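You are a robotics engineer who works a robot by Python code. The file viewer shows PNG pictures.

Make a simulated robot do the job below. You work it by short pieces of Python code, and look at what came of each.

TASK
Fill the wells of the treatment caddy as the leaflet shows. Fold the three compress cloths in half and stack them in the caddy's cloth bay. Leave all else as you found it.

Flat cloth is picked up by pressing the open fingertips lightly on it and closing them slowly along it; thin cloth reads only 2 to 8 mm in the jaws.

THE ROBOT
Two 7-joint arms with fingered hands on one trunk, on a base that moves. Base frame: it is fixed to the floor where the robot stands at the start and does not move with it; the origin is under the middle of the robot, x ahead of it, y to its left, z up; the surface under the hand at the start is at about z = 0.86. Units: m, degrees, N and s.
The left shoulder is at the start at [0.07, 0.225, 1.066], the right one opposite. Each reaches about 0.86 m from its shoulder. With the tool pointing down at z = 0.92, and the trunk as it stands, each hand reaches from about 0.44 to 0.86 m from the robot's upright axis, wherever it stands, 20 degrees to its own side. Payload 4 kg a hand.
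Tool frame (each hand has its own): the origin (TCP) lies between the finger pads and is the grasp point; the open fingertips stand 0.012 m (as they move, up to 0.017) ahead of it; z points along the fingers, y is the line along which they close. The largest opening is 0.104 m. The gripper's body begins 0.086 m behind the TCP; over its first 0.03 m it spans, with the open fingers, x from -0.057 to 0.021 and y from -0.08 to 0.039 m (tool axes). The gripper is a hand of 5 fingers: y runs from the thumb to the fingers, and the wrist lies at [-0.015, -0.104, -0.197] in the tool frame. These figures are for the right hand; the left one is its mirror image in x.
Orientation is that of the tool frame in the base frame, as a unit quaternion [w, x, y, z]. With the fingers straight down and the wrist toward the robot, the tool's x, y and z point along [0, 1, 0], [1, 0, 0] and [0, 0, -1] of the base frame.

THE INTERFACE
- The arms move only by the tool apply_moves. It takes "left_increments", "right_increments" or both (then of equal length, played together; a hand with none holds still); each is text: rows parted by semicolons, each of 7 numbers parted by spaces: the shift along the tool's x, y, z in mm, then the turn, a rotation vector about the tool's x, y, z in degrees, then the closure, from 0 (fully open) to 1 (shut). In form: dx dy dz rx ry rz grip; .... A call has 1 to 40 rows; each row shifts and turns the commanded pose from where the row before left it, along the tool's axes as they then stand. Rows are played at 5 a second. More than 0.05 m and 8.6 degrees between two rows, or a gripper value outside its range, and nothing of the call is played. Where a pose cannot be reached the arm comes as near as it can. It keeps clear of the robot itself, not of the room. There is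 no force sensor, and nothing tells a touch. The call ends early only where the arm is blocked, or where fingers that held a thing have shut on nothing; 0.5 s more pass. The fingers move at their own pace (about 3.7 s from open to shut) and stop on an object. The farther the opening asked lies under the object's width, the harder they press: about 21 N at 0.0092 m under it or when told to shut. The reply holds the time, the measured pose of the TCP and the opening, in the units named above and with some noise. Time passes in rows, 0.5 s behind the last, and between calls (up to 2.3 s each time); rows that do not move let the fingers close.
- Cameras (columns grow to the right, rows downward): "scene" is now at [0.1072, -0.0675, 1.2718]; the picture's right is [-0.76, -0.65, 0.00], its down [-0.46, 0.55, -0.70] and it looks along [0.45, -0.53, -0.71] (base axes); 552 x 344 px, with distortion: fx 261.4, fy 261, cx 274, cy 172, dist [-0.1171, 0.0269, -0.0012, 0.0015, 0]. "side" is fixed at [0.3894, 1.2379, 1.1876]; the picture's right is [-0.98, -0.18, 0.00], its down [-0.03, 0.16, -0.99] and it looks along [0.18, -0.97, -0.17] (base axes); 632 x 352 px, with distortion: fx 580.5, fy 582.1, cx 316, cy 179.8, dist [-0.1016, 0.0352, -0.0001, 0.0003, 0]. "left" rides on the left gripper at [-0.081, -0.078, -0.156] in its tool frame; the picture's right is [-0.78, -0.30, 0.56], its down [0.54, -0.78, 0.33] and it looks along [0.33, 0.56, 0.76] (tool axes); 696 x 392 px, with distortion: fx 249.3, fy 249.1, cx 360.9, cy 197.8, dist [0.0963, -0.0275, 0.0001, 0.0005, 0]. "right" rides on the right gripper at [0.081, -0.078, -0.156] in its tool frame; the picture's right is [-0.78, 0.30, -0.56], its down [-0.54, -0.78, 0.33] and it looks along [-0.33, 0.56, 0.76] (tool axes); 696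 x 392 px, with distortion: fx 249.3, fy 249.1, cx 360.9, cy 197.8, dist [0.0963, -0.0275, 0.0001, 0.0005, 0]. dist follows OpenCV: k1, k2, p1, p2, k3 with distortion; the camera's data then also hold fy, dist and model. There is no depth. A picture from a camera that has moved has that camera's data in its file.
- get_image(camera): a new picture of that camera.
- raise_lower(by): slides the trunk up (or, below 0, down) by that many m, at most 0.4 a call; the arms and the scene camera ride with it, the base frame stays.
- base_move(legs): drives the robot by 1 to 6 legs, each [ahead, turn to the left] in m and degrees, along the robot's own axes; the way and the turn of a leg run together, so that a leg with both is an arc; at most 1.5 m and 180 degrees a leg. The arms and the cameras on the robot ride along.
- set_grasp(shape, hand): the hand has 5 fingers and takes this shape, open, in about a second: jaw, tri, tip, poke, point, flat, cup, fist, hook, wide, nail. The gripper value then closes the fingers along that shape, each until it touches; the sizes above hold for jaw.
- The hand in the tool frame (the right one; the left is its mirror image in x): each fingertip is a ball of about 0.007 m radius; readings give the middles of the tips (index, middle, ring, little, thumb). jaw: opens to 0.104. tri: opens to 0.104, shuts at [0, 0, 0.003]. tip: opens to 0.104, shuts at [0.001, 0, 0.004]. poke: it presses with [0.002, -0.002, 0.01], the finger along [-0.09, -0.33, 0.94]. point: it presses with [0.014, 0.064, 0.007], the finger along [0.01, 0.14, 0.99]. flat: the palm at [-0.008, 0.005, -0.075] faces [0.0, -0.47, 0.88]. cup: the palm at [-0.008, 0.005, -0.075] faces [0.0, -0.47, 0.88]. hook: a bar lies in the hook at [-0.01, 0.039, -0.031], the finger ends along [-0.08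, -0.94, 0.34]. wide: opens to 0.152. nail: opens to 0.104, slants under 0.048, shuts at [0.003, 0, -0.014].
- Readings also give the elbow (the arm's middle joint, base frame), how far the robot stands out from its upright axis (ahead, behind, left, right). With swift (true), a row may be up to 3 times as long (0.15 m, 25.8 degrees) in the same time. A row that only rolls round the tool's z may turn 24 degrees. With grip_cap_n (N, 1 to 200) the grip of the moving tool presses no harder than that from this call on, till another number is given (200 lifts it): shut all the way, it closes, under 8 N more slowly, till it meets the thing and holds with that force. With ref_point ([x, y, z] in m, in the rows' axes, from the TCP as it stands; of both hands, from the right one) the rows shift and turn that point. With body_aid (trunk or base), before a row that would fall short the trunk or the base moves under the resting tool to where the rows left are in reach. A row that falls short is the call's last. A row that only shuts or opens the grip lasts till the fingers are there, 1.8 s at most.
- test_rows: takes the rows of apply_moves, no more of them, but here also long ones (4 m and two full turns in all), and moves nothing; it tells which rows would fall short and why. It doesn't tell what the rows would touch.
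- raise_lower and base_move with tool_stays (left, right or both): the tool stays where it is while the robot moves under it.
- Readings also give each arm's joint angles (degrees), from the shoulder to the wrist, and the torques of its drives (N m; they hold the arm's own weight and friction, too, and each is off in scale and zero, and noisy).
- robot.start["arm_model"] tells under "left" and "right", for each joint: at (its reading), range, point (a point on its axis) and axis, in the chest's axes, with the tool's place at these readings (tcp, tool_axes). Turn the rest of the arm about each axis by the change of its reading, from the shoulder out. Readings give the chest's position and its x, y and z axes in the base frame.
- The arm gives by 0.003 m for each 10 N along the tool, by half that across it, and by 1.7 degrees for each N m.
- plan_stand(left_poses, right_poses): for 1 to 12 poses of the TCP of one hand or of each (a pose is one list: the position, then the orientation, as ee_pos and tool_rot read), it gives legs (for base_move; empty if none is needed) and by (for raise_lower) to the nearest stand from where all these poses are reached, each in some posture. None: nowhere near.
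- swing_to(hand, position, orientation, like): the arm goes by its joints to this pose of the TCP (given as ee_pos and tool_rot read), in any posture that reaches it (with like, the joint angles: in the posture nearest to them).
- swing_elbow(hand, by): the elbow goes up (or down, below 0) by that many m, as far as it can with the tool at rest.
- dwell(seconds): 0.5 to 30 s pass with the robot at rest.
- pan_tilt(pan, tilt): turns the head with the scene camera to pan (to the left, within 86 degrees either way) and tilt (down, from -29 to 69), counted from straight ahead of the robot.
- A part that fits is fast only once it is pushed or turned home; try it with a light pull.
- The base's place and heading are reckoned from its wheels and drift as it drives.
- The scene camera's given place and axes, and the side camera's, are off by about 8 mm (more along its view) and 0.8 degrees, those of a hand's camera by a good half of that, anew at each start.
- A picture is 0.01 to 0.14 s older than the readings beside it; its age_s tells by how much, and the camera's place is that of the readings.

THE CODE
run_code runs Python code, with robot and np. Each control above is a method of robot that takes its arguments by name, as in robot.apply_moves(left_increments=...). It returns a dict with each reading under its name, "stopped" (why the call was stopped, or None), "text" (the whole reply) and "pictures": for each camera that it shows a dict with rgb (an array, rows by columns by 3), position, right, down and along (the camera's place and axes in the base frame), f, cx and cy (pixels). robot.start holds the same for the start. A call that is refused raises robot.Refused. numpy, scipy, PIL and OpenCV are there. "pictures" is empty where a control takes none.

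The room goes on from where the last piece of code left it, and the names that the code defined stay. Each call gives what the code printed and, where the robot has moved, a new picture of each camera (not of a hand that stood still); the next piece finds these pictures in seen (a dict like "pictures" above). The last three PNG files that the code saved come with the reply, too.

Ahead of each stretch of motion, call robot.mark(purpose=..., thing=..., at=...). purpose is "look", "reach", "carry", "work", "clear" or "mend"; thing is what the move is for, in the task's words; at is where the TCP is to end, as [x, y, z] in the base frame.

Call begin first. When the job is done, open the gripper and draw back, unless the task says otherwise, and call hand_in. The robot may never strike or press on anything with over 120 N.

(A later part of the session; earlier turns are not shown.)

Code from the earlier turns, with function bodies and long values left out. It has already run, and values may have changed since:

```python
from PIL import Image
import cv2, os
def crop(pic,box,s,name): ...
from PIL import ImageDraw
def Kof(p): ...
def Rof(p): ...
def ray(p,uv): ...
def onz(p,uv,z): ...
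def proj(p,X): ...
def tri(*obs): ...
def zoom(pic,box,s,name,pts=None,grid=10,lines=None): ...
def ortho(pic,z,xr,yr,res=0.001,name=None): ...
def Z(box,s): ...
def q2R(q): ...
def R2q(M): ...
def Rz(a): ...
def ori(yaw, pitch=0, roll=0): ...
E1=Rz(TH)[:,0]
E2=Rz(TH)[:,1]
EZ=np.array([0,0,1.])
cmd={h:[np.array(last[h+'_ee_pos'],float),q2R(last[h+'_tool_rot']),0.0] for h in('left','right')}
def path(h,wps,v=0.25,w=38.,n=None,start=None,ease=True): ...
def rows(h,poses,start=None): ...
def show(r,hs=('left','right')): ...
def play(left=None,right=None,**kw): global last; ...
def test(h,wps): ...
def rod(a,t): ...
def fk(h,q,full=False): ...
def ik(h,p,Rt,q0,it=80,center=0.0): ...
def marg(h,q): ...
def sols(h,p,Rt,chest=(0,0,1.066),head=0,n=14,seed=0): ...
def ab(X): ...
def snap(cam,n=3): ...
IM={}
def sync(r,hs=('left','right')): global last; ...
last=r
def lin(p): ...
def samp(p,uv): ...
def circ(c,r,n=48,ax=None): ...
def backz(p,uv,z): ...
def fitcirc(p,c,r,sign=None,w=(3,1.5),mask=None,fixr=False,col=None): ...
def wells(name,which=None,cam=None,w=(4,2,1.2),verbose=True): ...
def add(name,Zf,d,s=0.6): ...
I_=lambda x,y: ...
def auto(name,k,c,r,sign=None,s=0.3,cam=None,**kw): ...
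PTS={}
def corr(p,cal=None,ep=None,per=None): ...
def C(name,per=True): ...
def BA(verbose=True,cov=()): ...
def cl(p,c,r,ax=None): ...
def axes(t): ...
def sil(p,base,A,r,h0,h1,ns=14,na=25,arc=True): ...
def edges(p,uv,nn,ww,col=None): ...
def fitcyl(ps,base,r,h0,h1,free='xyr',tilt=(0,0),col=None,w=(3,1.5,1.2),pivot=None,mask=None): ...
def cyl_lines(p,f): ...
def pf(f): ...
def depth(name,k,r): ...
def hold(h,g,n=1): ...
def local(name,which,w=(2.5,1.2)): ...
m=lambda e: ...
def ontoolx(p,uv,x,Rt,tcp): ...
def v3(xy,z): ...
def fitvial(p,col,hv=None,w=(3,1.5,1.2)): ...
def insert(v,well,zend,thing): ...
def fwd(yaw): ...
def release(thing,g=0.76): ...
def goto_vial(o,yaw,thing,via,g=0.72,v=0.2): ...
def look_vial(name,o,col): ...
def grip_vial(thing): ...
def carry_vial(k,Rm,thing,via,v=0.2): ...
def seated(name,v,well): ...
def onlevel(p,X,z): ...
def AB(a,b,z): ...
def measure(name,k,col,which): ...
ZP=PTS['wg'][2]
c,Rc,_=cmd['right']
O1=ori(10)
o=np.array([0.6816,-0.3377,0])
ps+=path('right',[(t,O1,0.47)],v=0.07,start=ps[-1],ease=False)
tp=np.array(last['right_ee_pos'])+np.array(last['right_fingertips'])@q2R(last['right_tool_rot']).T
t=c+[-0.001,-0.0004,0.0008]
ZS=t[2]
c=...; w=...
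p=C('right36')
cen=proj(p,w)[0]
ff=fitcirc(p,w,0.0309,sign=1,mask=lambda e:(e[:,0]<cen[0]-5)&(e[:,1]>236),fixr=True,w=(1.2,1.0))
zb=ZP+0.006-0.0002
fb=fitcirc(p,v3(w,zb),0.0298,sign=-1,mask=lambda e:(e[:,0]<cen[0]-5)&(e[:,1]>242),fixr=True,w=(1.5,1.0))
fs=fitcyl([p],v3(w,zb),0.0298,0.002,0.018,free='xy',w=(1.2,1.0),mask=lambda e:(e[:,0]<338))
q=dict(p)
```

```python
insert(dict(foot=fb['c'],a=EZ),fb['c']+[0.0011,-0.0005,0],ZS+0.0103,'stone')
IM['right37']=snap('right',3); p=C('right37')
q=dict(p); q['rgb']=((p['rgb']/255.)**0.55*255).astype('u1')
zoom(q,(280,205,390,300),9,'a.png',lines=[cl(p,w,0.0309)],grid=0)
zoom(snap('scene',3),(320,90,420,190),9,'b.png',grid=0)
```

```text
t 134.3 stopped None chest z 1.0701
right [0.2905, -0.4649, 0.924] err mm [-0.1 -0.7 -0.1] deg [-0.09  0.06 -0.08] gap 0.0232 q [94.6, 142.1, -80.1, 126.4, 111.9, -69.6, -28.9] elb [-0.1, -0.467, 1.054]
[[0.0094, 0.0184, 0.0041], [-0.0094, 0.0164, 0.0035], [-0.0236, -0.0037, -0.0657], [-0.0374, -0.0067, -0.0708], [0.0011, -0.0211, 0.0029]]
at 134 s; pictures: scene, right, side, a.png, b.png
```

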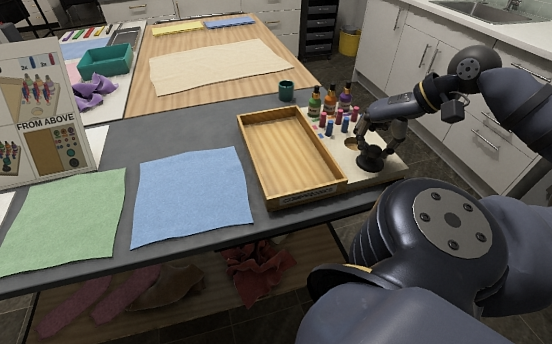

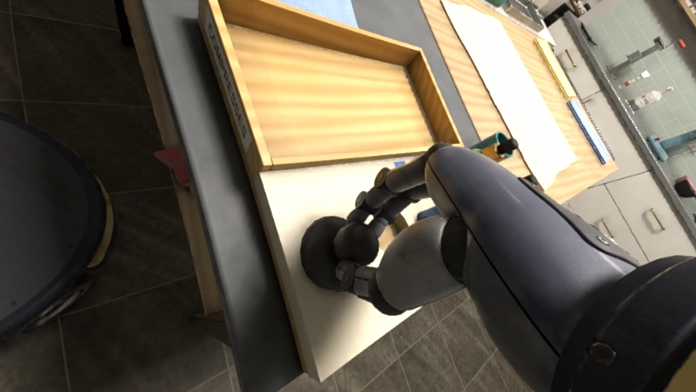

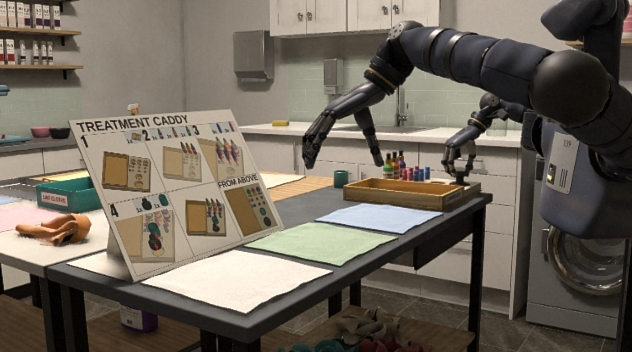

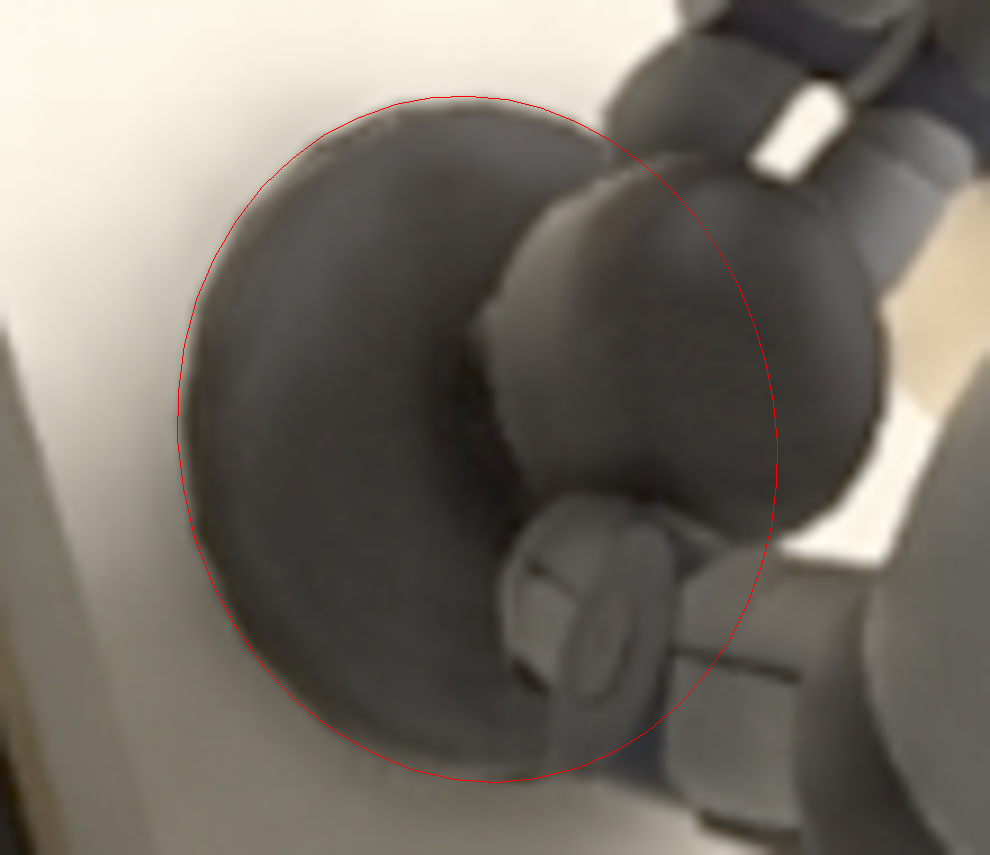

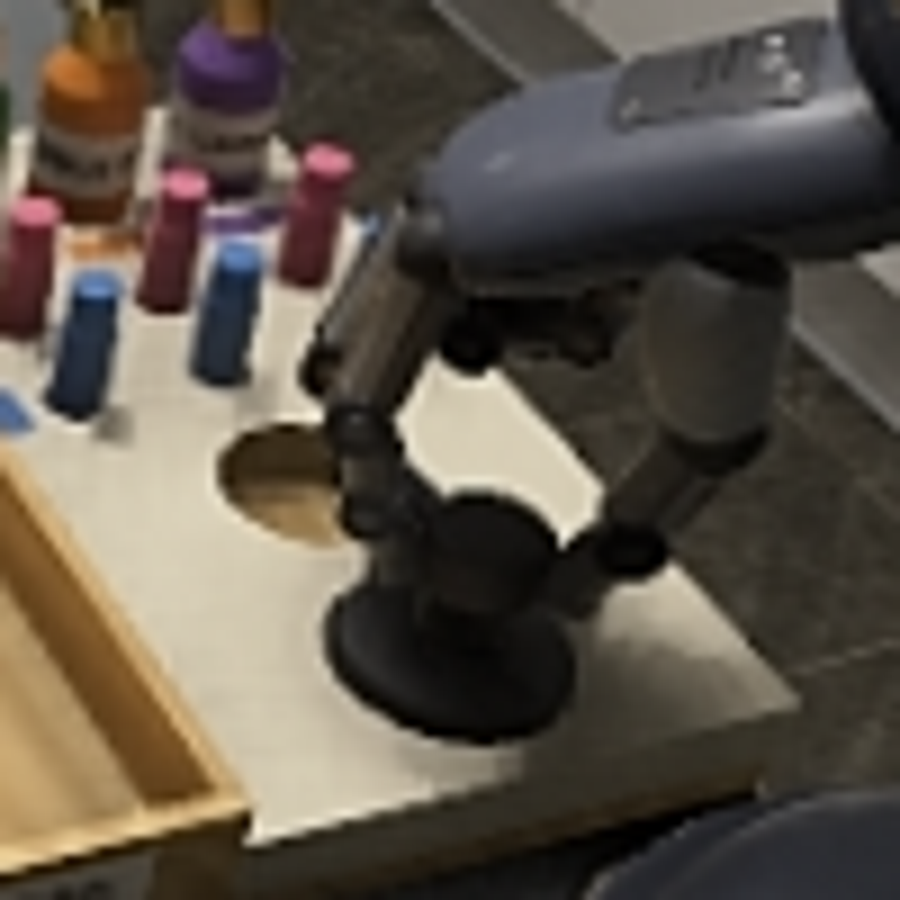

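```python
release('stone',0.52)
cu=PTS['cup']; c,Rc,_=cmd['right']; O1=ori(15); t=v3(cu-0.0003*fwd(15),0.9035)
robot.mark(purpose='reach',thing='cup',at=list(t))
ps=path('right',[(v3(c,0.96),Rc,0.5),(v3(c+0.07*E1+0.01*E2,1.005),ori(20),0.35),(v3(t-0.1*E1-0.01*E2,1.012),ori(16),0.3),(v3(t-0.01*E1,0.985),O1,0.3),(v3(t,0.95),O1,0.3)],v=0.19)
ps+=path('right',[(t,O1,0.32)],v=0.075,start=ps[-1],ease=False)
print(robot.test_rows(right_increments=rows('right',ps))['text'].split('\n')[0])
play(right=ps); print(last['right_fingertips'])
IM['right38']=snap('right',3); p=C('right38')
f=fitcirc(p,cu,0.0207,sign=1,w=(2,1.2),col=(-.3,.8,.4)); print(f['c'],f['r'],f['rms'],cu)
tp=np.array(last['right_ee_pos'])+np.array(last['right_fingertips'])@q2R(last['right_tool_rot']).T; print(tp[[0,1,4]])
zoom(p,(285,170,425,320),7,'a.png',lines=[cl(p,v3(cu,z),r) for z,r in[(0.8607,0.0238),(0.9108,0.0238)]],pts=proj(p,tp),grid=0)
```

```text
t 135.9 stopped None chest z 1.0701
right [0.2904, -0.4647, 0.9245] err mm [-0.2 -0.5  0.4] deg [-0.09  0.06 -0.08] gap 0.0493 q [94.6, 142.1, -80.0, 126.4, 111.9, -69.6, -28.9] elb [-0.1, -0.467, 1.054]
every row is in reach
t 139.7 stopped None chest z 1.0698
right [0.6477, -0.5376, 0.9035] err mm [-0.1 -0.2  0. ] deg [ 0.02 -0.16  0.11] gap 0.0715 q [69.7, 76.2, -54.7, 58.7, 94.0, -67.0, -27.2] elb [0.253, -0.506, 1.048]
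[[0.0093, 0.0413, 0.0041], [-0.0075, 0.0417, 0.0048], [-0.0243, -0.0068, -0.0552], [-0.0371, -0.0078, -0.0624], [0.0, -0.044, 0.0027]]
[ 0.648  -0.537   0.9108] 0.020570115161743813 0.11372259185013661 [ 0.6481 -0.5373  0.9108]
[[ 0.6852 -0.5179  0.8995]
 [ 0.6899 -0.534   0.8988]
 [ 0.6052 -0.5491  0.9007]]
at 140 s; pictures: scene, right, side, a.png
```

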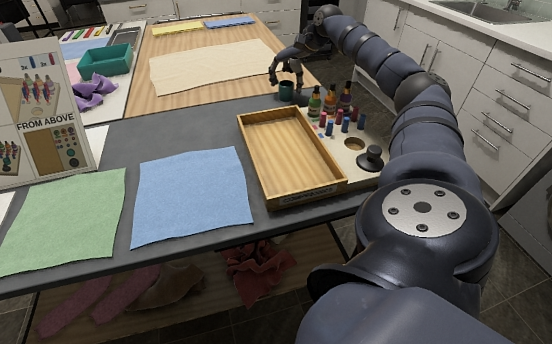

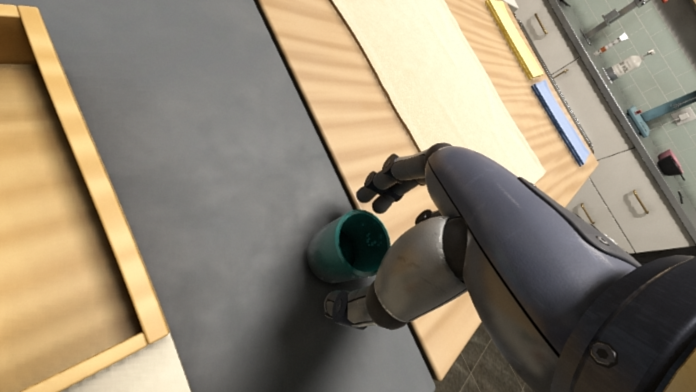

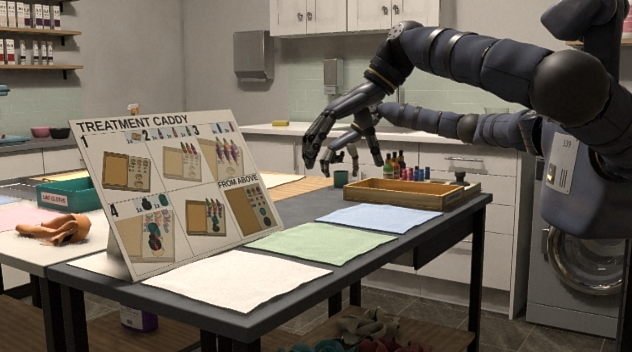

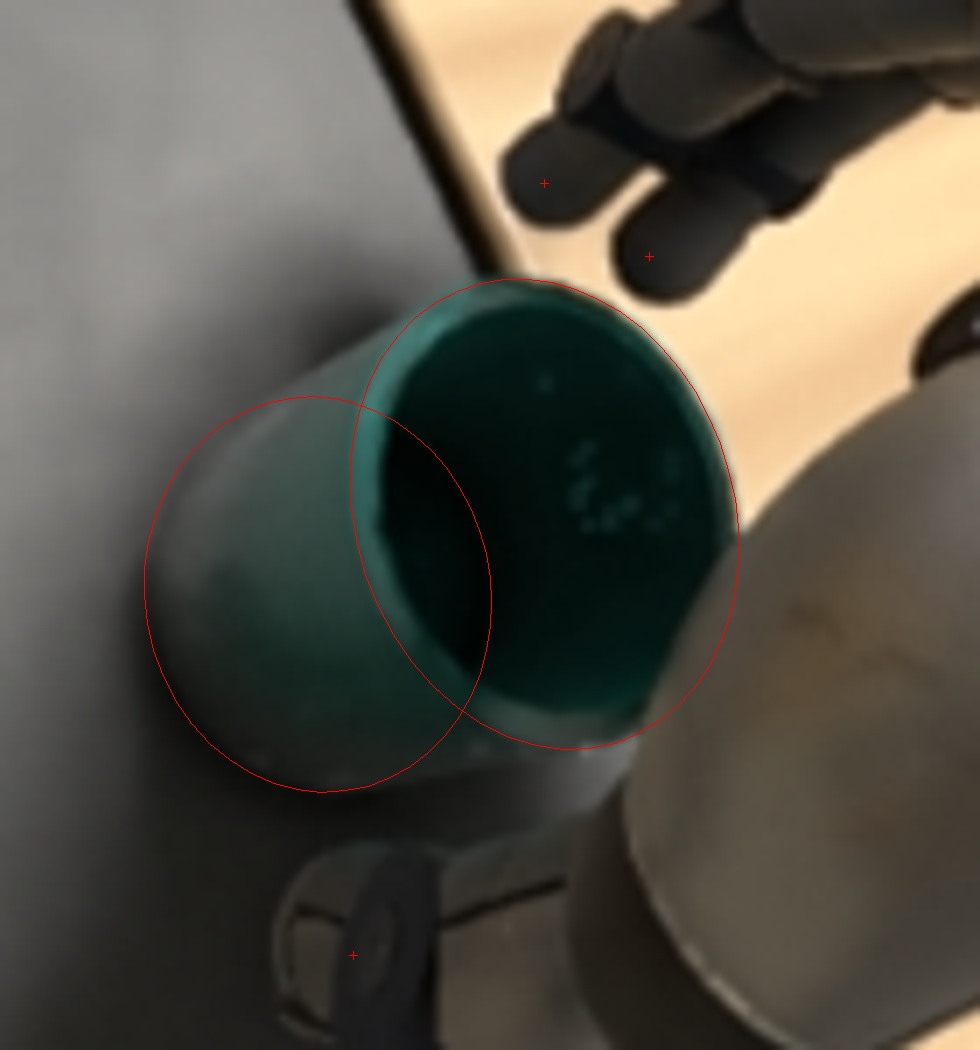

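```python
play(right=hold('right',1.0),grip_cap_n=8); print(last['right_fingertips']); ZC=0.9035
IM['right39']=snap('right',2)
if 0.034<last['right_finger_gap']<0.05:
    w=PTS['wc']; OC=ori(54); c=cmd['right'][0]
    robot.mark(purpose='carry',thing='cup',at=[w[0],w[1],ZC+0.010])
    ps=path('right',[(v3(c,0.95),O1,1),(v3(c-0.04*E1,1.025),ori(20),1),(v3(w+0.07*E1+0.01*E2,1.032),ori(46),1),(v3(w+0.003*E1,0.995),OC,1),(v3(w,0.97),OC,1),(v3(w,ZC+0.036),OC,1)],v=0.15)
    print(robot.test_rows(right_increments=rows('right',ps))['text'].split('\n')[0])
    play(right=ps); print(last['right_fingertips'])
    IM['right40']=snap('right',5); p=C('right40'); b0=v3(w,ZP+0.006)
    zoom(p,(265,170,425,320),7,'a.png',lines=[cl(p,b0,0.0238),cl(p,b0+[0,0,0.05],0.0238),cl(p,w,0.025)],grid=0)
    zoom(IM['right39'],(265,170,425,320),7,'b.png',lines=[cl(p,b0,0.0238),cl(p,b0+[0,0,0.05],0.0238)],grid=0)
```

```text
t 141.8 stopped None chest z 1.0698
right [0.6478, -0.5378, 0.9037] err mm [ 0.  -0.4  0.2] deg [ 0.02 -0.16  0.11] gap 0.0386 q [69.7, 76.2, -54.7, 58.7, 94.0, -67.0, -27.2] elb [0.253, -0.506, 1.048]
[[0.0088, 0.0236, 0.0037], [-0.0088, 0.0237, 0.0033], [-0.0255, -0.007, -0.059], [-0.0354, -0.007, -0.0672], [0.0008, -0.0307, 0.0029]]
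every row is in reach
t 145.4 stopped None chest z 1.0702
right [0.3519, -0.4906, 0.9395] err mm [-0.2 -0.6  0. ] deg [ 0.18 -0.18  0.25] gap 0.0386 q [87.6, 121.7, -77.3, 103.7, 126.4, -81.9, -61.4] elb [0.003, -0.523, 1.081]
[[0.0088, 0.0236, 0.0037], [-0.0087, 0.0238, 0.0045], [-0.0255, -0.0052, -0.0659], [-0.0369, -0.0066, -0.0714], [0.0008, -0.0307, 0.0029]]
at 145 s; pictures: scene, right, side, a.png, b.png
```

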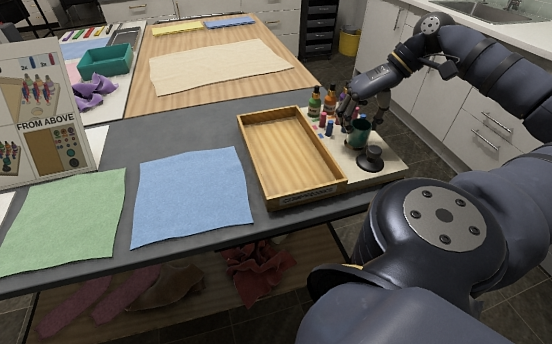

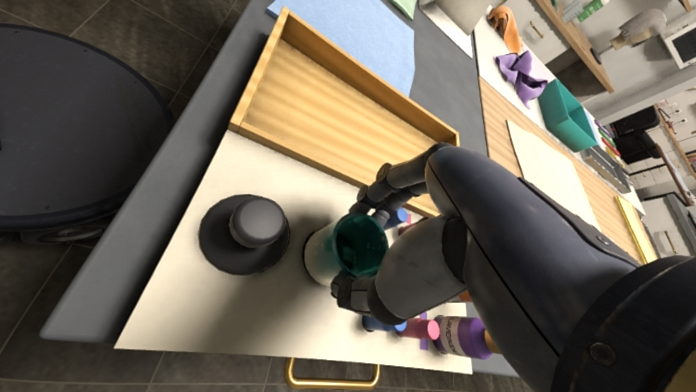

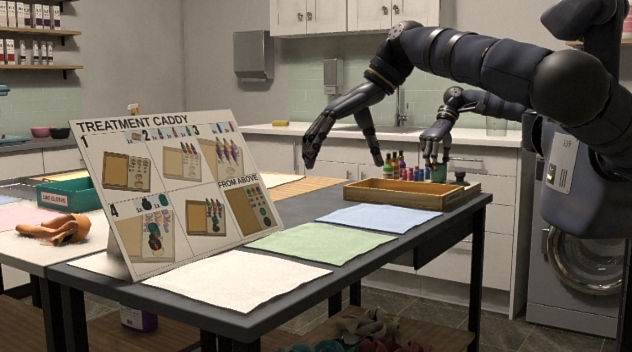

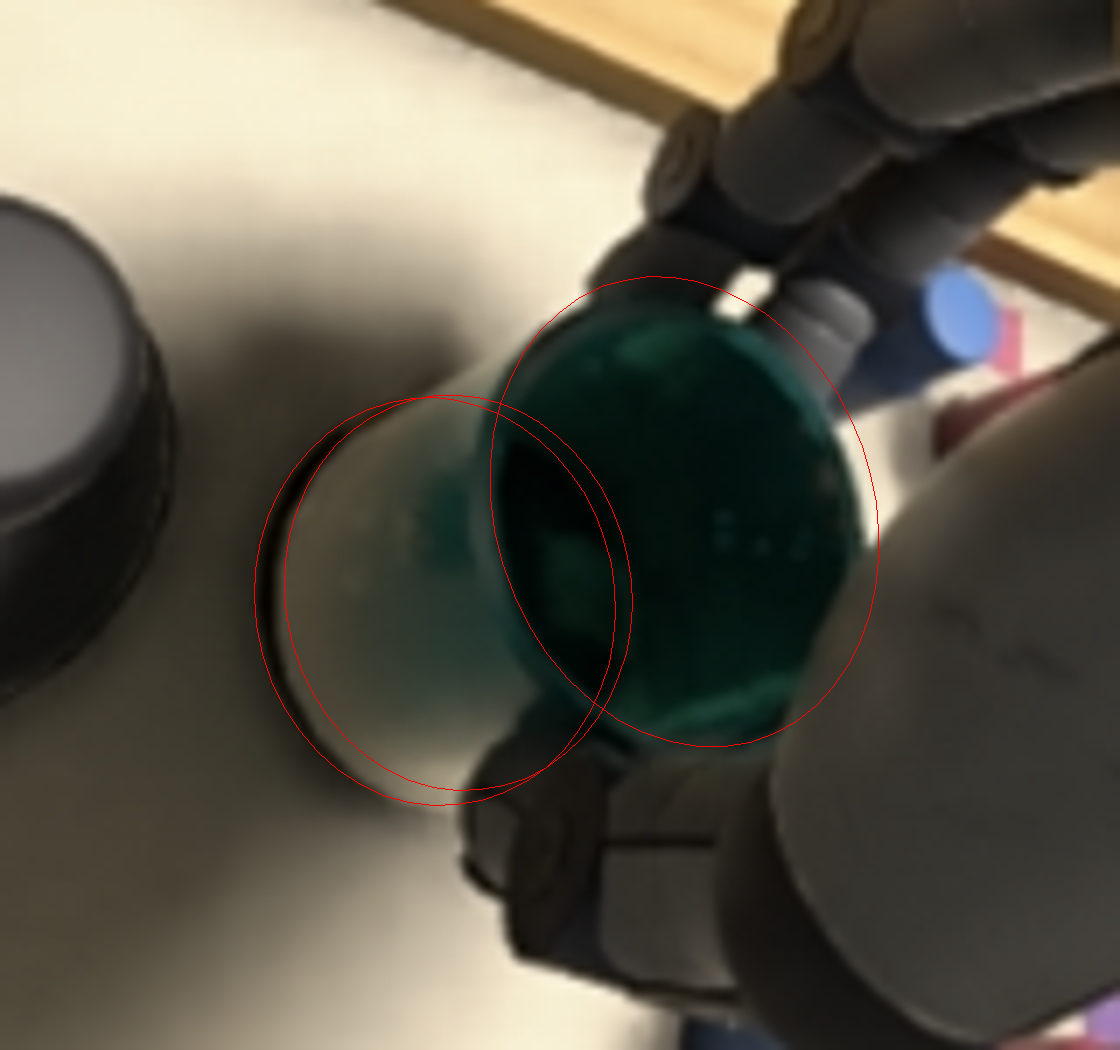

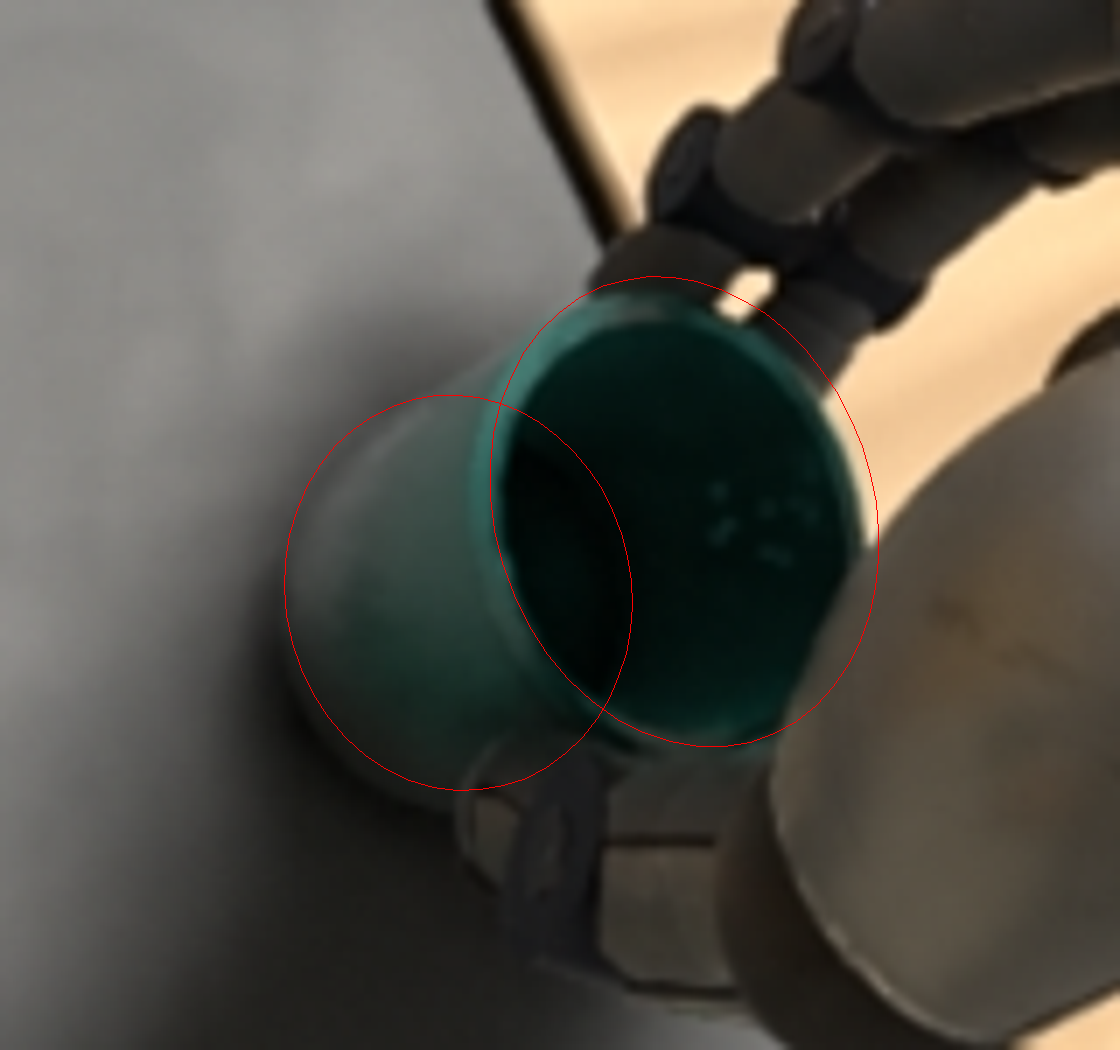

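```python
cen=proj(p,w)[0]
ff=fitcirc(p,w,0.025,sign=1,mask=lambda e:(e[:,0]<cen[0]-10),fixr=True,w=(1.2,1.0)); print('well',ff['c'],ff['n'],ff['rms'],'model',w)
zb=ZP+0.006-0.0001
fb=fitcirc(p,v3(w-0.0018*fwd(54),zb),0.0238,sign=-1,mask=lambda e:(e[:,0]<cen[0]-10),fixr=True,w=(1.5,1.0)); print('foot',fb['c'],fb['n'],fb['rms'])
ft=fitcirc(p,v3(w-0.0025*fwd(54),zb+0.05),0.0238,sign=1,mask=lambda e:(e[:,0]>365)&(e[:,1]<250),fixr=True,w=(1.5,1.0)); print('top',ft['c'],ft['n'],ft['rms'])
q=dict(p); q['rgb']=((p['rgb']/255.)**0.55*255).astype('u1')
zoom(q,(290,200,400,300),10,'a.png',lines=[cl(p,fb['c'],0.0238),cl(p,ff['c'],0.025),cl(p,fb['c']+[0,0,0.05],0.0238)],grid=0)
zoom(q,(290,200,400,300),10,'b.png',grid=0)
```

```text
well [ 0.3524 -0.4902  0.8909] 16 0.11048490082464774 model [ 0.3521 -0.49    0.8909]
foot [ 0.3508 -0.4917  0.8968] 16 0.09641923213321181
top [ 0.3496 -0.4918  0.9468] 8 0.16121112753962902
at 145 s; pictures: a.png, b.png
```

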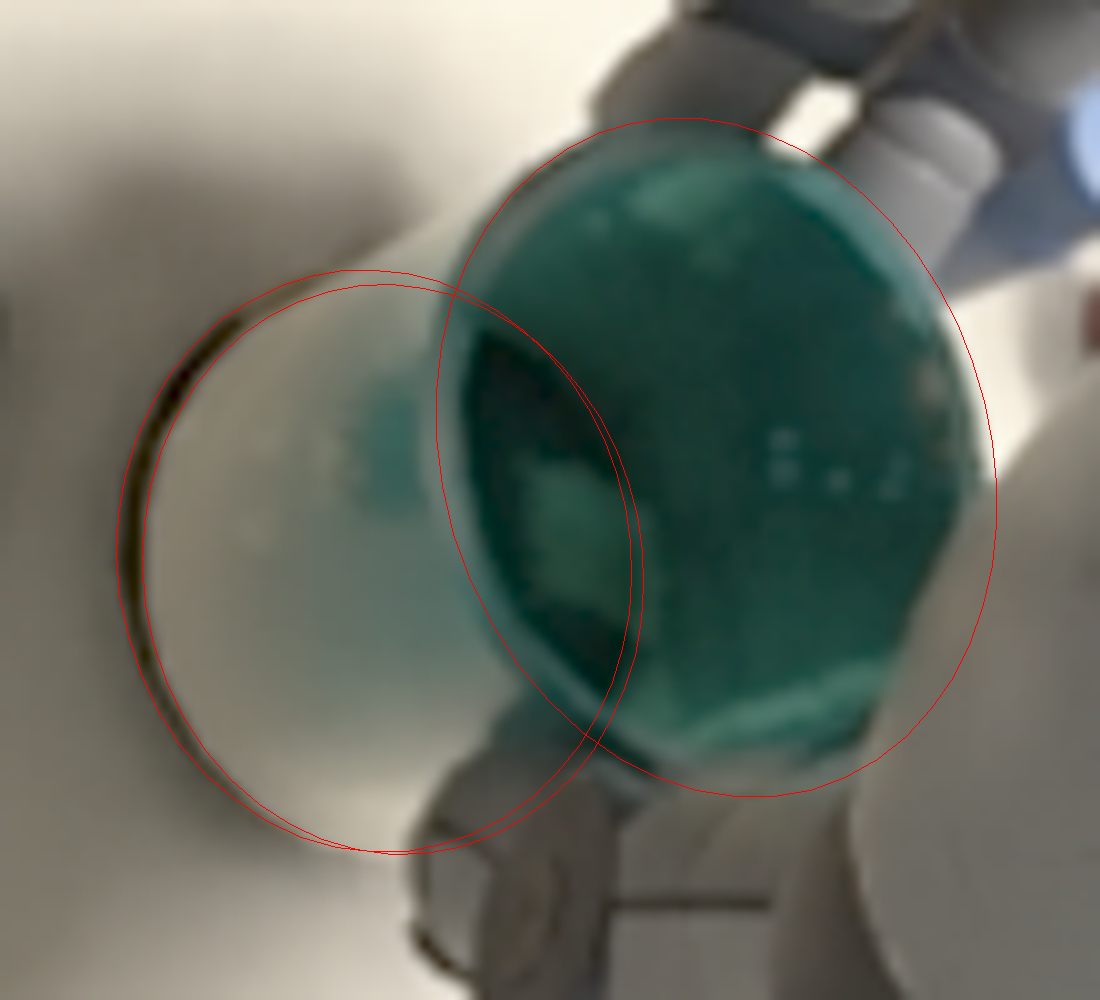

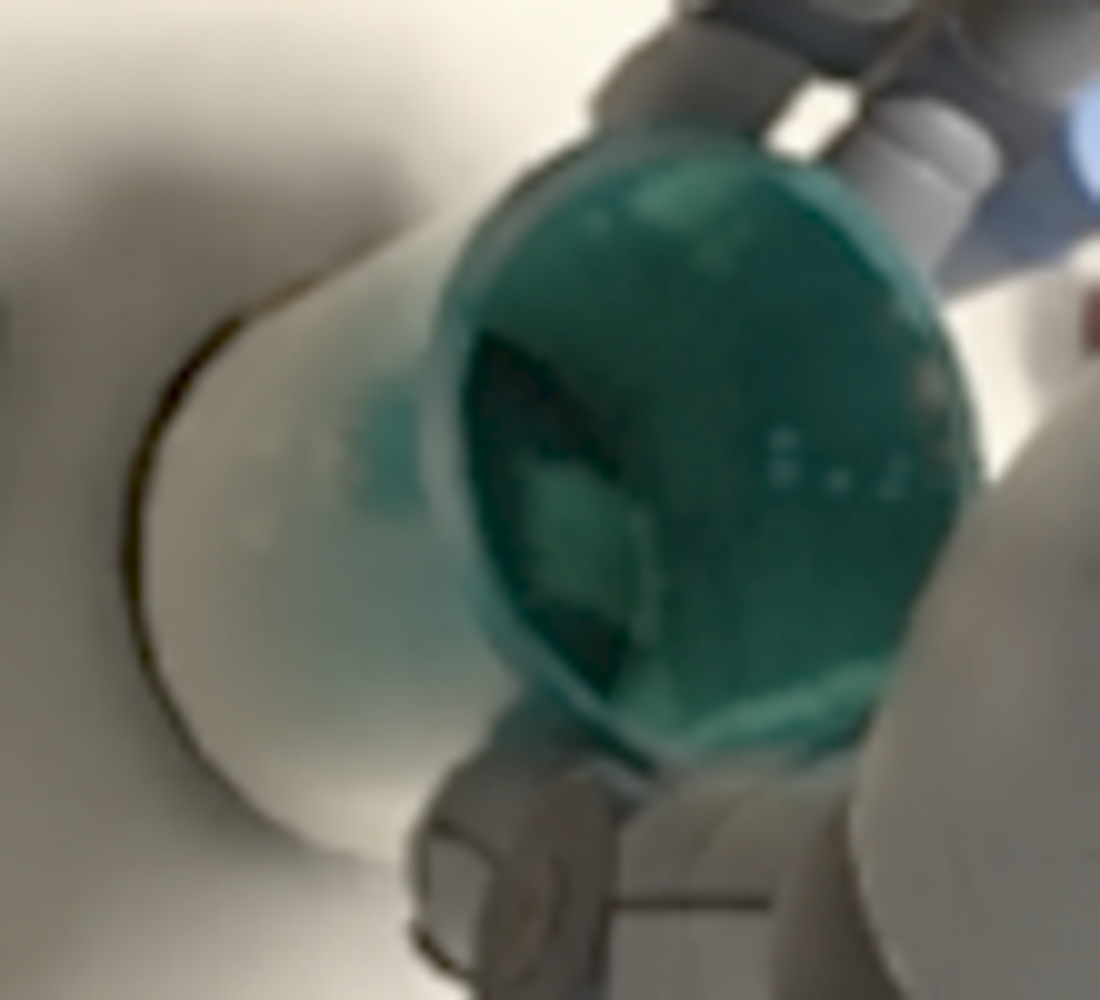

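```python
insert(dict(foot=fb['c'],a=EZ),fb['c']+[0.0015,0.0014,0],ZC+0.0103,'cup')
IM['right41']=snap('right',3); p2=C('right41')
q=dict(p2); q['rgb']=((p2['rgb']/255.)**0.55*255).astype('u1')
zoom(q,(290,200,400,300),9,'a.png',lines=[cl(p2,w,0.025),cl(p,ft['c'],0.0238)],grid=0)
zoom(snap('scene',3),(310,90,410,190),9,'b.png',grid=0)
```

```text
t 147.2 stopped None chest z 1.0702
right [0.3538, -0.4892, 0.9139] err mm [ 0.2 -0.6  0.1] deg [ 0.18 -0.18  0.25] gap 0.0386 q [87.7, 122.1, -81.9, 104.5, 125.7, -78.0, -63.6] elb [0.001, -0.523, 1.08]
[[0.0088, 0.0236, 0.0037], [-0.0087, 0.0238, 0.0045], [-0.0255, -0.0052, -0.0659], [-0.0369, -0.0066, -0.0714], [0.0008, -0.0307, 0.0029]]
at 147 s; pictures: scene, right, side, a.png, b.png
```

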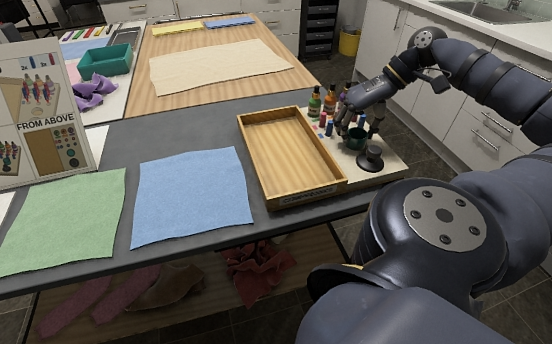

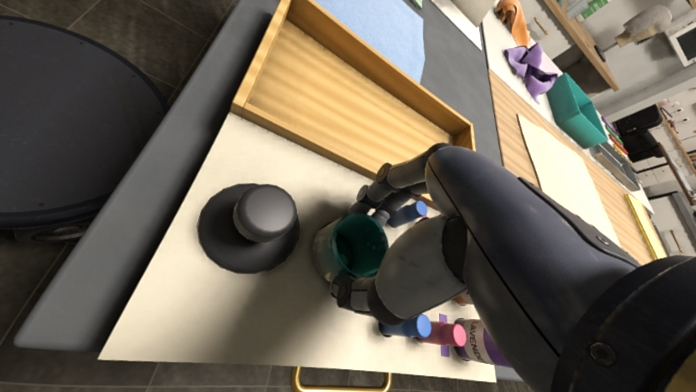

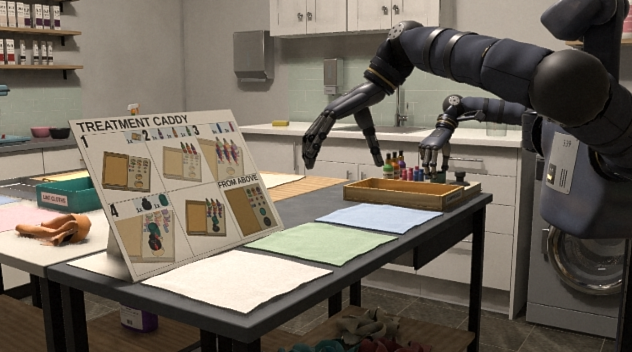

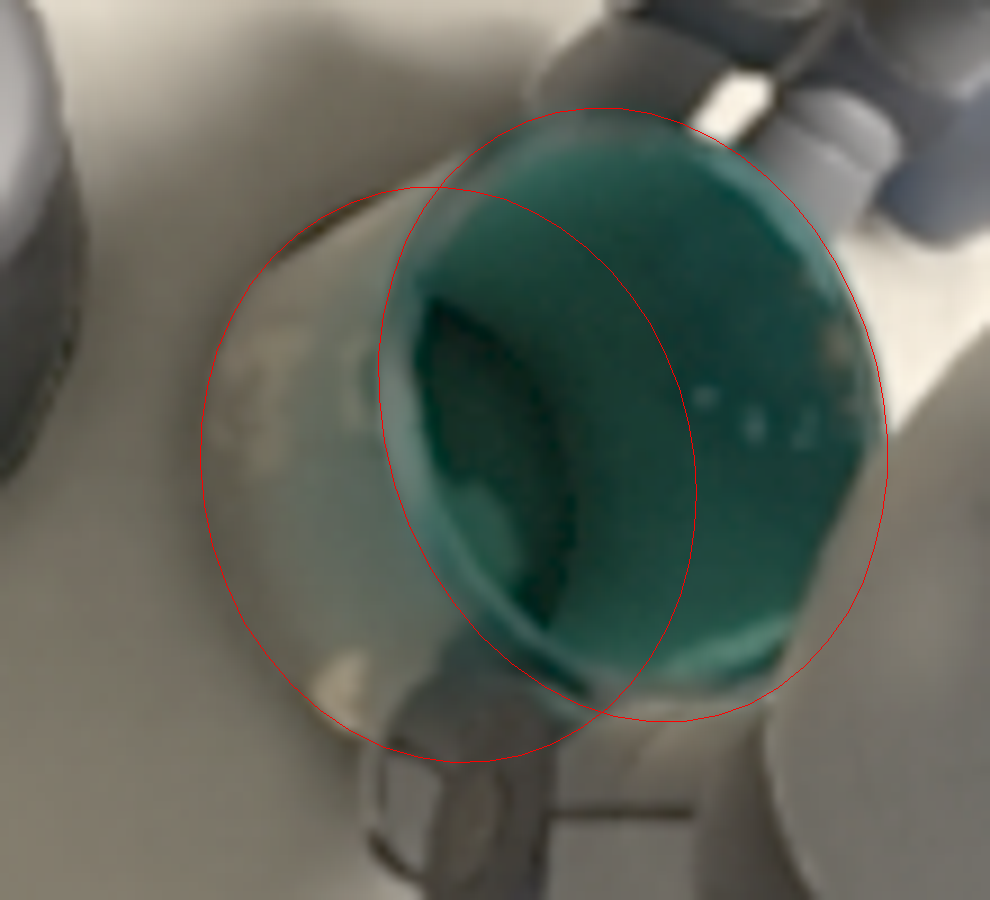

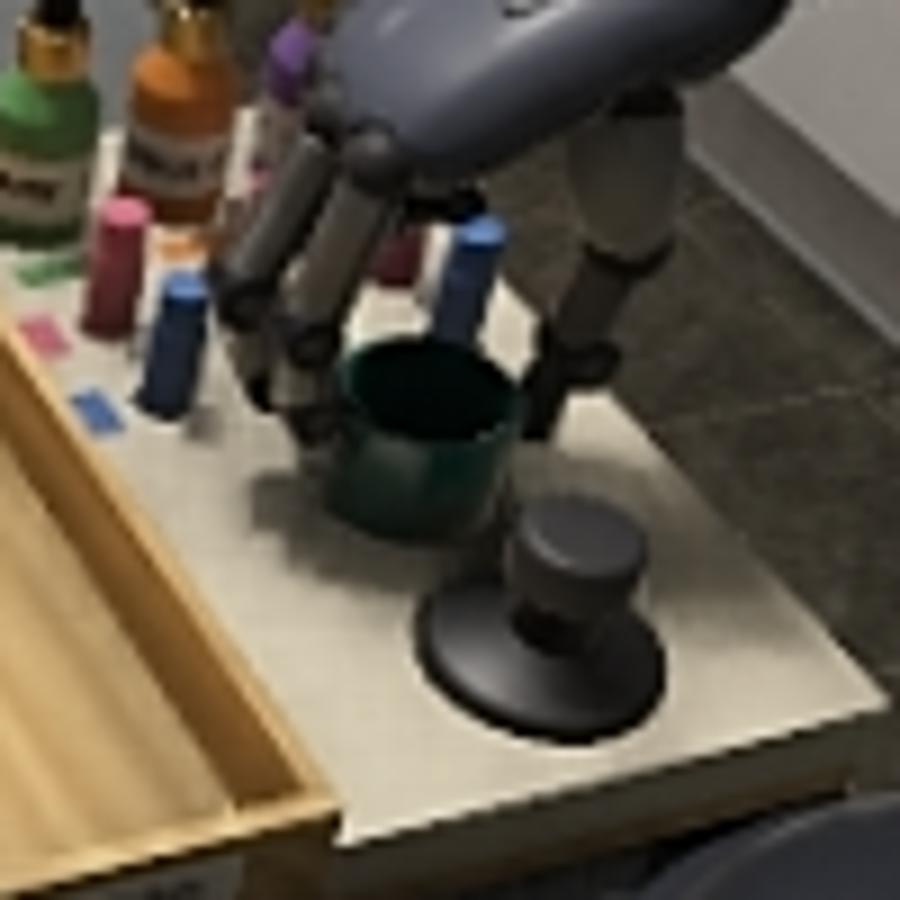

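```python
def orthoT(pic,z,ar,br,res=0.001,name=None,lines=None,step=0.05):
    as_=np.arange(ar[1],ar[0],-res); bs=np.arange(br[1],br[0],-res); B,A=np.meshgrid(bs,as_)
    W=A.ravel()[:,None]*E1+B.ravel()[:,None]*E2+z*EZ
    uv=proj(pic,W); c=(W-pic['position'])@Rof(pic).T
    bad=(c[:,2]<0.01)|((c[:,0]**2+c[:,1]**2)/c[:,2]**2>3.0); uv[bad]=-100
    im=cv2.remap(pic['rgb'],uv[:,0].reshape(A.shape).astype('f4'),uv[:,1].reshape(A.shape).astype('f4'),cv2.INTER_CUBIC)
    I=Image.fromarray(im); d=ImageDraw.Draw(I); T=lambda a,b:((br[1]-b)/res,(ar[1]-a)/res)
    for a in np.arange(np.ceil(ar[0]/step)*step,ar[1],step):
        for b in np.arange(np.ceil(br[0]/step)*step,br[1],step):
            u,v=T(a,b); d.line([u-3,v,u+3,v],fill=(255,255,0)); d.line([u,v-3,u,v+3],fill=(255,255,0))
        d.text((2,T(a,0)[1]),'%.2f'%a,fill=(255,0,0))
    for b in np.arange(np.ceil(br[0]/step)*step,br[1],step): d.text((T(0,b)[0],2),'%.2f'%b,fill=(255,0,0))
    for L_ in lines or []: d.line([T(*x) for x in L_],fill=(255,0,0))
    if name: I.save(name)
    return I
IM['scene6']=snap('scene',6); IM['left3']=snap('left',6)
orthoT(C('scene6'),0.864,(0.35,0.72),(-0.30,0.48),0.0005,'a.png')
orthoT(C('left3'),0.864,(0.35,0.72),(0.1,0.72),0.0005,'b.png')
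orthoT(C('right1'),0.871,(0.35,0.72),(-0.30,0.1),0.0005,'c.png')
for k in('bayFL','bayFR','bayNL','bayNR','clFL','clFR','clNL','clNR','grFR','wg','b1'): print(k,ab(PTS[k]).round(4))
```

```text
bayFL [ 0.6935 -0.0887  0.9013]
bayFR [ 0.6895 -0.2563  0.9013]
bayNL [ 0.4042 -0.0818  0.9013]
bayNR [ 0.4007 -0.248   0.9013]
clFL [0.6298 0.1663 0.8642]
clFR [ 0.6183 -0.0621  0.8646]
clNL [0.3975 0.178  0.865 ]
clNR [ 0.3859 -0.0487  0.8658]
grFR [0.625  0.1982 0.8649]
wg [ 0.6483 -0.2875  0.8909]
b1 [ 0.5574 -0.285   0.8908]
at 147 s; pictures: a.png, b.png, c.png
```

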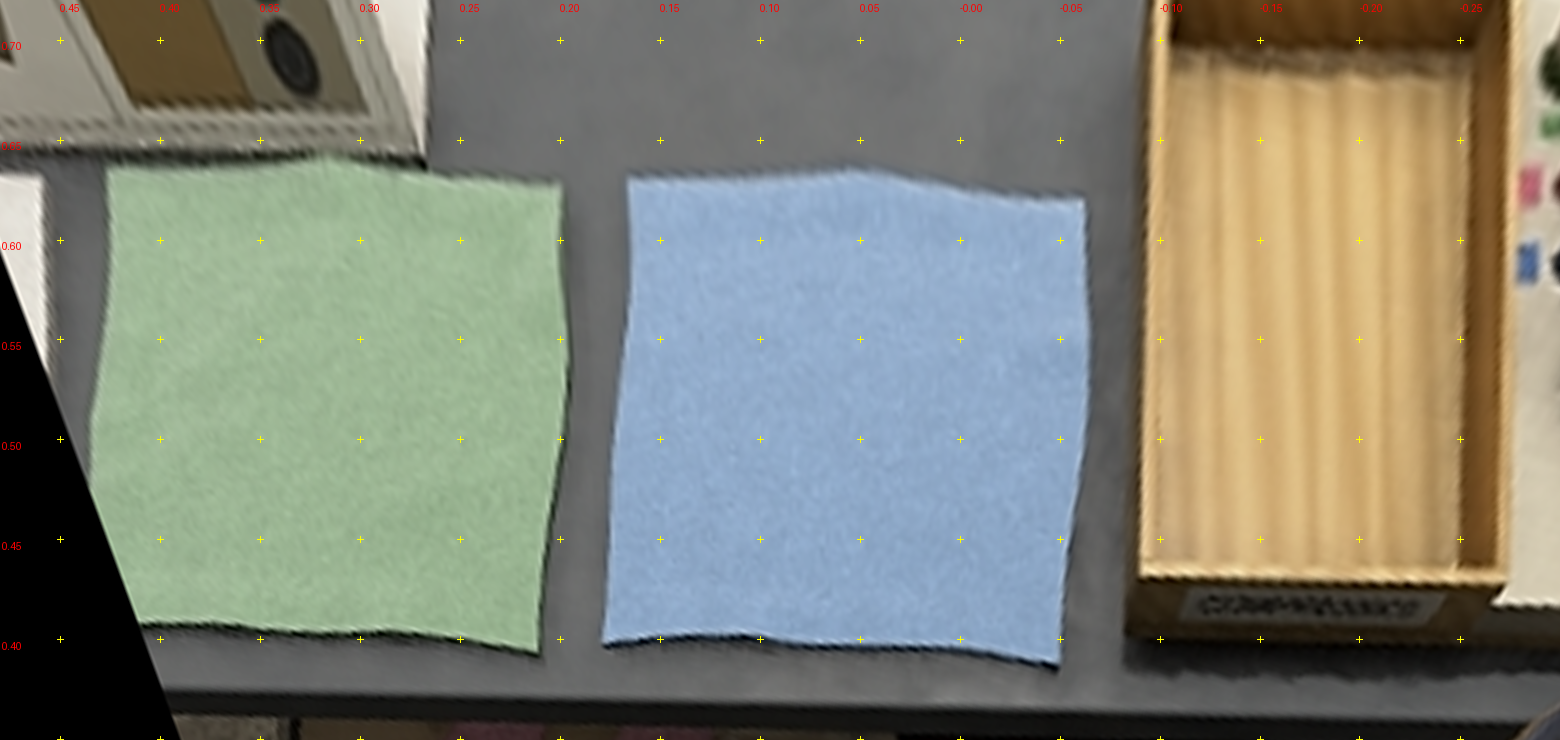

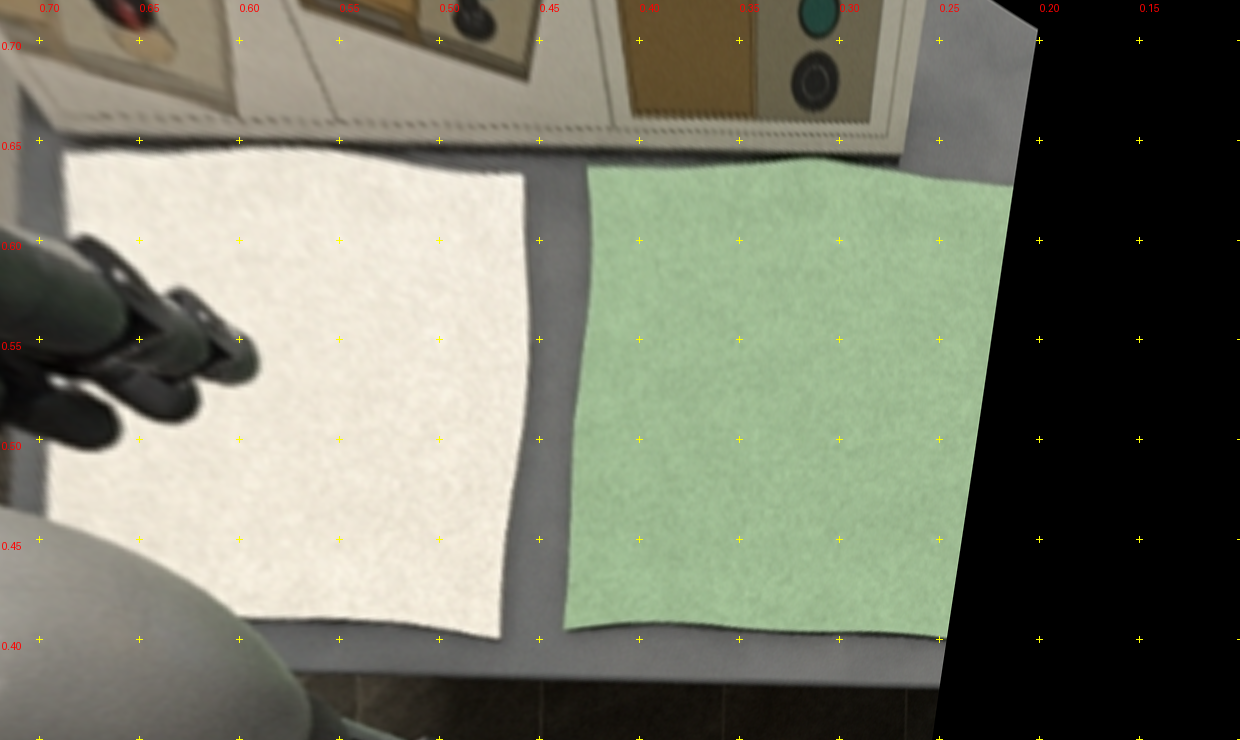

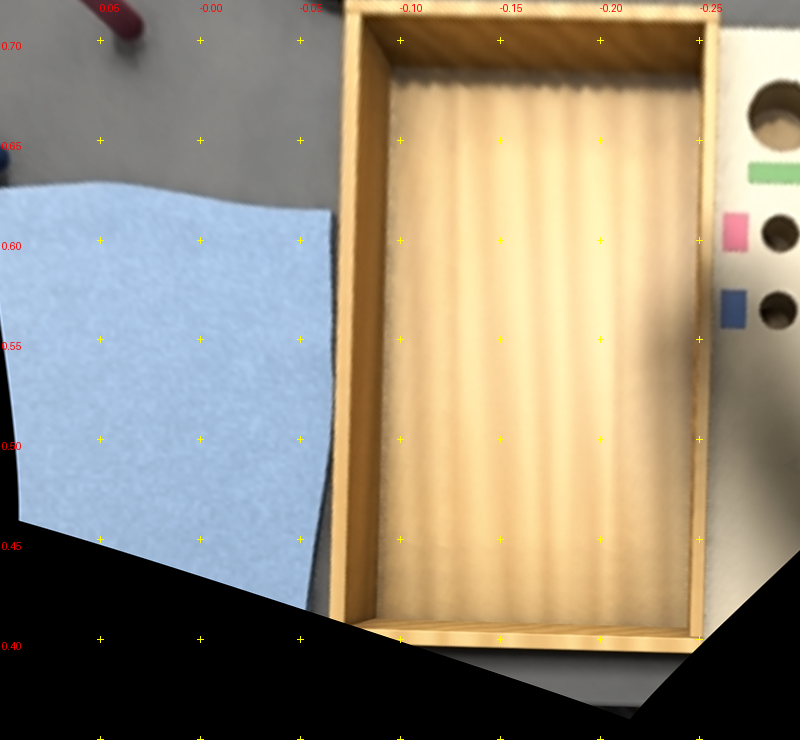

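```python
E1o,E2o=E1.copy(),E2.copy()
TH=-22.7; E1=Rz(TH)[:,0]; E2=Rz(TH)[:,1]
def new(a,b): return ab(a*E1o+b*E2o)[:2]
CLO={'blue':(new(0.634,0.0475),new(0.396,0.064)),'green':(new(0.641,0.309),new(0.404,0.3235)),'white':(new(0.645,0.567),new(0.41,0.585))}
for k,v_ in CLO.items(): print(k,v_)
for k in('bayFL','bayFR','bayNL','bayNR','wg','wc','ws'): print(k,ab(PTS[k]).round(4))
def hands(far,near,z,df=0.055,dn=0.04):
    u=(far-near)/np.linalg.norm(far-near); yaw=TH+np.degrees(np.arctan2(u[1],u[0]))
    L_=far-df*u; R_=near+dn*u
    return (AB(*L_,z),ori(yaw-90)),(AB(*R_,z),ori(yaw+90))
BAY=lambda b:(np.array([0.668,b]),np.array([0.431,b]))
def trial(base,seq,dz=0):
    q={'left':np.array([90,60,-80,70,110,-70,-30.]),'right':np.array([90,60,-80,70,110,-70,-30.])}
    for name,hd,(l,r_) in seq:
        s=name.ljust(10)+'%4d '%hd
        for h,(p_,R_) in(('left',l),('right',r_)):
            Q=Rz(-(TH+hd)); q[h],e=ik(h,Q@(p_-AB(*base,1.07+dz)),Q@R_,q[h],it=40,center=0.3)
            el=ab(Q.T@fk(h,q[h],True)[2][3]+AB(*base,1.07+dz))
            s+=' | %s m%3d e%.3f el %s'%(' '.join('%4d'%x for x in q[h]),marg(h,q[h]).min(),e,el.round(2))
        print(s)
seq=[('white',15,hands(*CLO['white'],0.874)),('white up',15,hands(*CLO['white'],1.0)),('bay up',-38,hands(*BAY(-0.03),1.0)),('bay',-38,hands(*BAY(-0.19),0.895)),('bay out',-38,hands(*BAY(-0.19),0.97)),('green',-10,hands(*CLO['green'],0.874)),('green',-25,hands(*CLO['green'],0.874)),('green',-38,hands(*CLO['green'],0.874)),('green up',-38,hands(*CLO['green'],1.0)),('blue',-38,hands(*CLO['blue'],0.874))]
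trial((0.04,0.185),seq)
```

```text
blue (array([0.6327, 0.063 ]), array([0.3943, 0.0737]))
green (array([0.6333, 0.3246]), array([0.396 , 0.3333]))
white (array([0.631 , 0.5826]), array([0.3956, 0.5948]))
bayFL [ 0.6954 -0.0717  0.9013]
bayFR [ 0.6956 -0.2393  0.9013]
bayNL [ 0.406  -0.0719  0.9013]
bayNR [ 0.4067 -0.2382  0.9013]
wg [ 0.6551 -0.2715  0.8909]
wc [ 0.514  -0.3162  0.8909]
ws [ 0.446  -0.316   0.8909]
white       15  |   83   31  -71   43  112  -99  -92 m 15 e0.000 el [0.29 0.65 1.04] |   85  -17  -83   59   79  -57    5 m  5 e0.000 el [0.43 0.18 1.05]
white up    15  |   97   27  -74   34  117 -109  -88 m  5 e0.000 el [0.3  0.63 1.12] |  100  -18  -78   54   92  -65    2 m  4 e0.000 el [0.42 0.19 1.13]
bay up     -38  |   93   47  -71   89   97  -73   -9 m 41 e0.000 el [0.56 0.36 1.09] |   93    4  -70   67  118  -91  -58 m 23 e0.000 el [ 0.21 -0.24  1.1 ]
bay        -38  |   82   21  -70   63   83  -65  -13 m 44 e0.000 el [0.54 0.21 1.03] |   85   12  -74   53  114  -96  -84 m 18 e0.000 el [ 0.18 -0.28  1.05]
bay out    -38  |   89   19  -67   60   86  -72  -13 m 42 e0.000 el [0.54 0.2  1.07] |   92   11  -73   49  119 -101  -81 m 13 e0.000 el [ 0.19 -0.27  1.09]
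green      -10  |   67   58  -59   97  106  -76  -47 m 38 e0.000 el [0.37 0.63 1.01] |   83   -1  -83   93   86  -60   -4 m 21 e0.000 el [ 0.4  -0.08  1.03]
green      -25  |   54   86  -52  108  116  -67  -50 m 35 e0.000 el [0.37 0.64 1.06] |   83  -19  -83   79   92  -61  -17 m  3 e0.000 el [ 0.34 -0.06  1.04]
green      -38  |   74  110  -79  114  124  -62  -58 m 29 e0.000 el [0.36 0.63 1.1 ] |   85  -23  -86   69   99  -61  -27 m  0 e0.150 el [ 0.28 -0.1   1.05]
green up   -38  |   82  106  -61  109  126  -83  -44 m 31 e0.000 el [0.37 0.62 1.09] |  108  -23  -80   64  121  -63  -29 m  0 e0.148 el [ 0.27 -0.09  1.17]
blue       -38  |   69   67  -65  111   93  -62  -13 m 32 e0.000 el [0.53 0.47 1.03] |   79    3  -77   88  104  -73  -43 m 26 e0.000 el [ 0.21 -0.23  1.02]
at 147 s; pictures: none, as the robot has not moved
```

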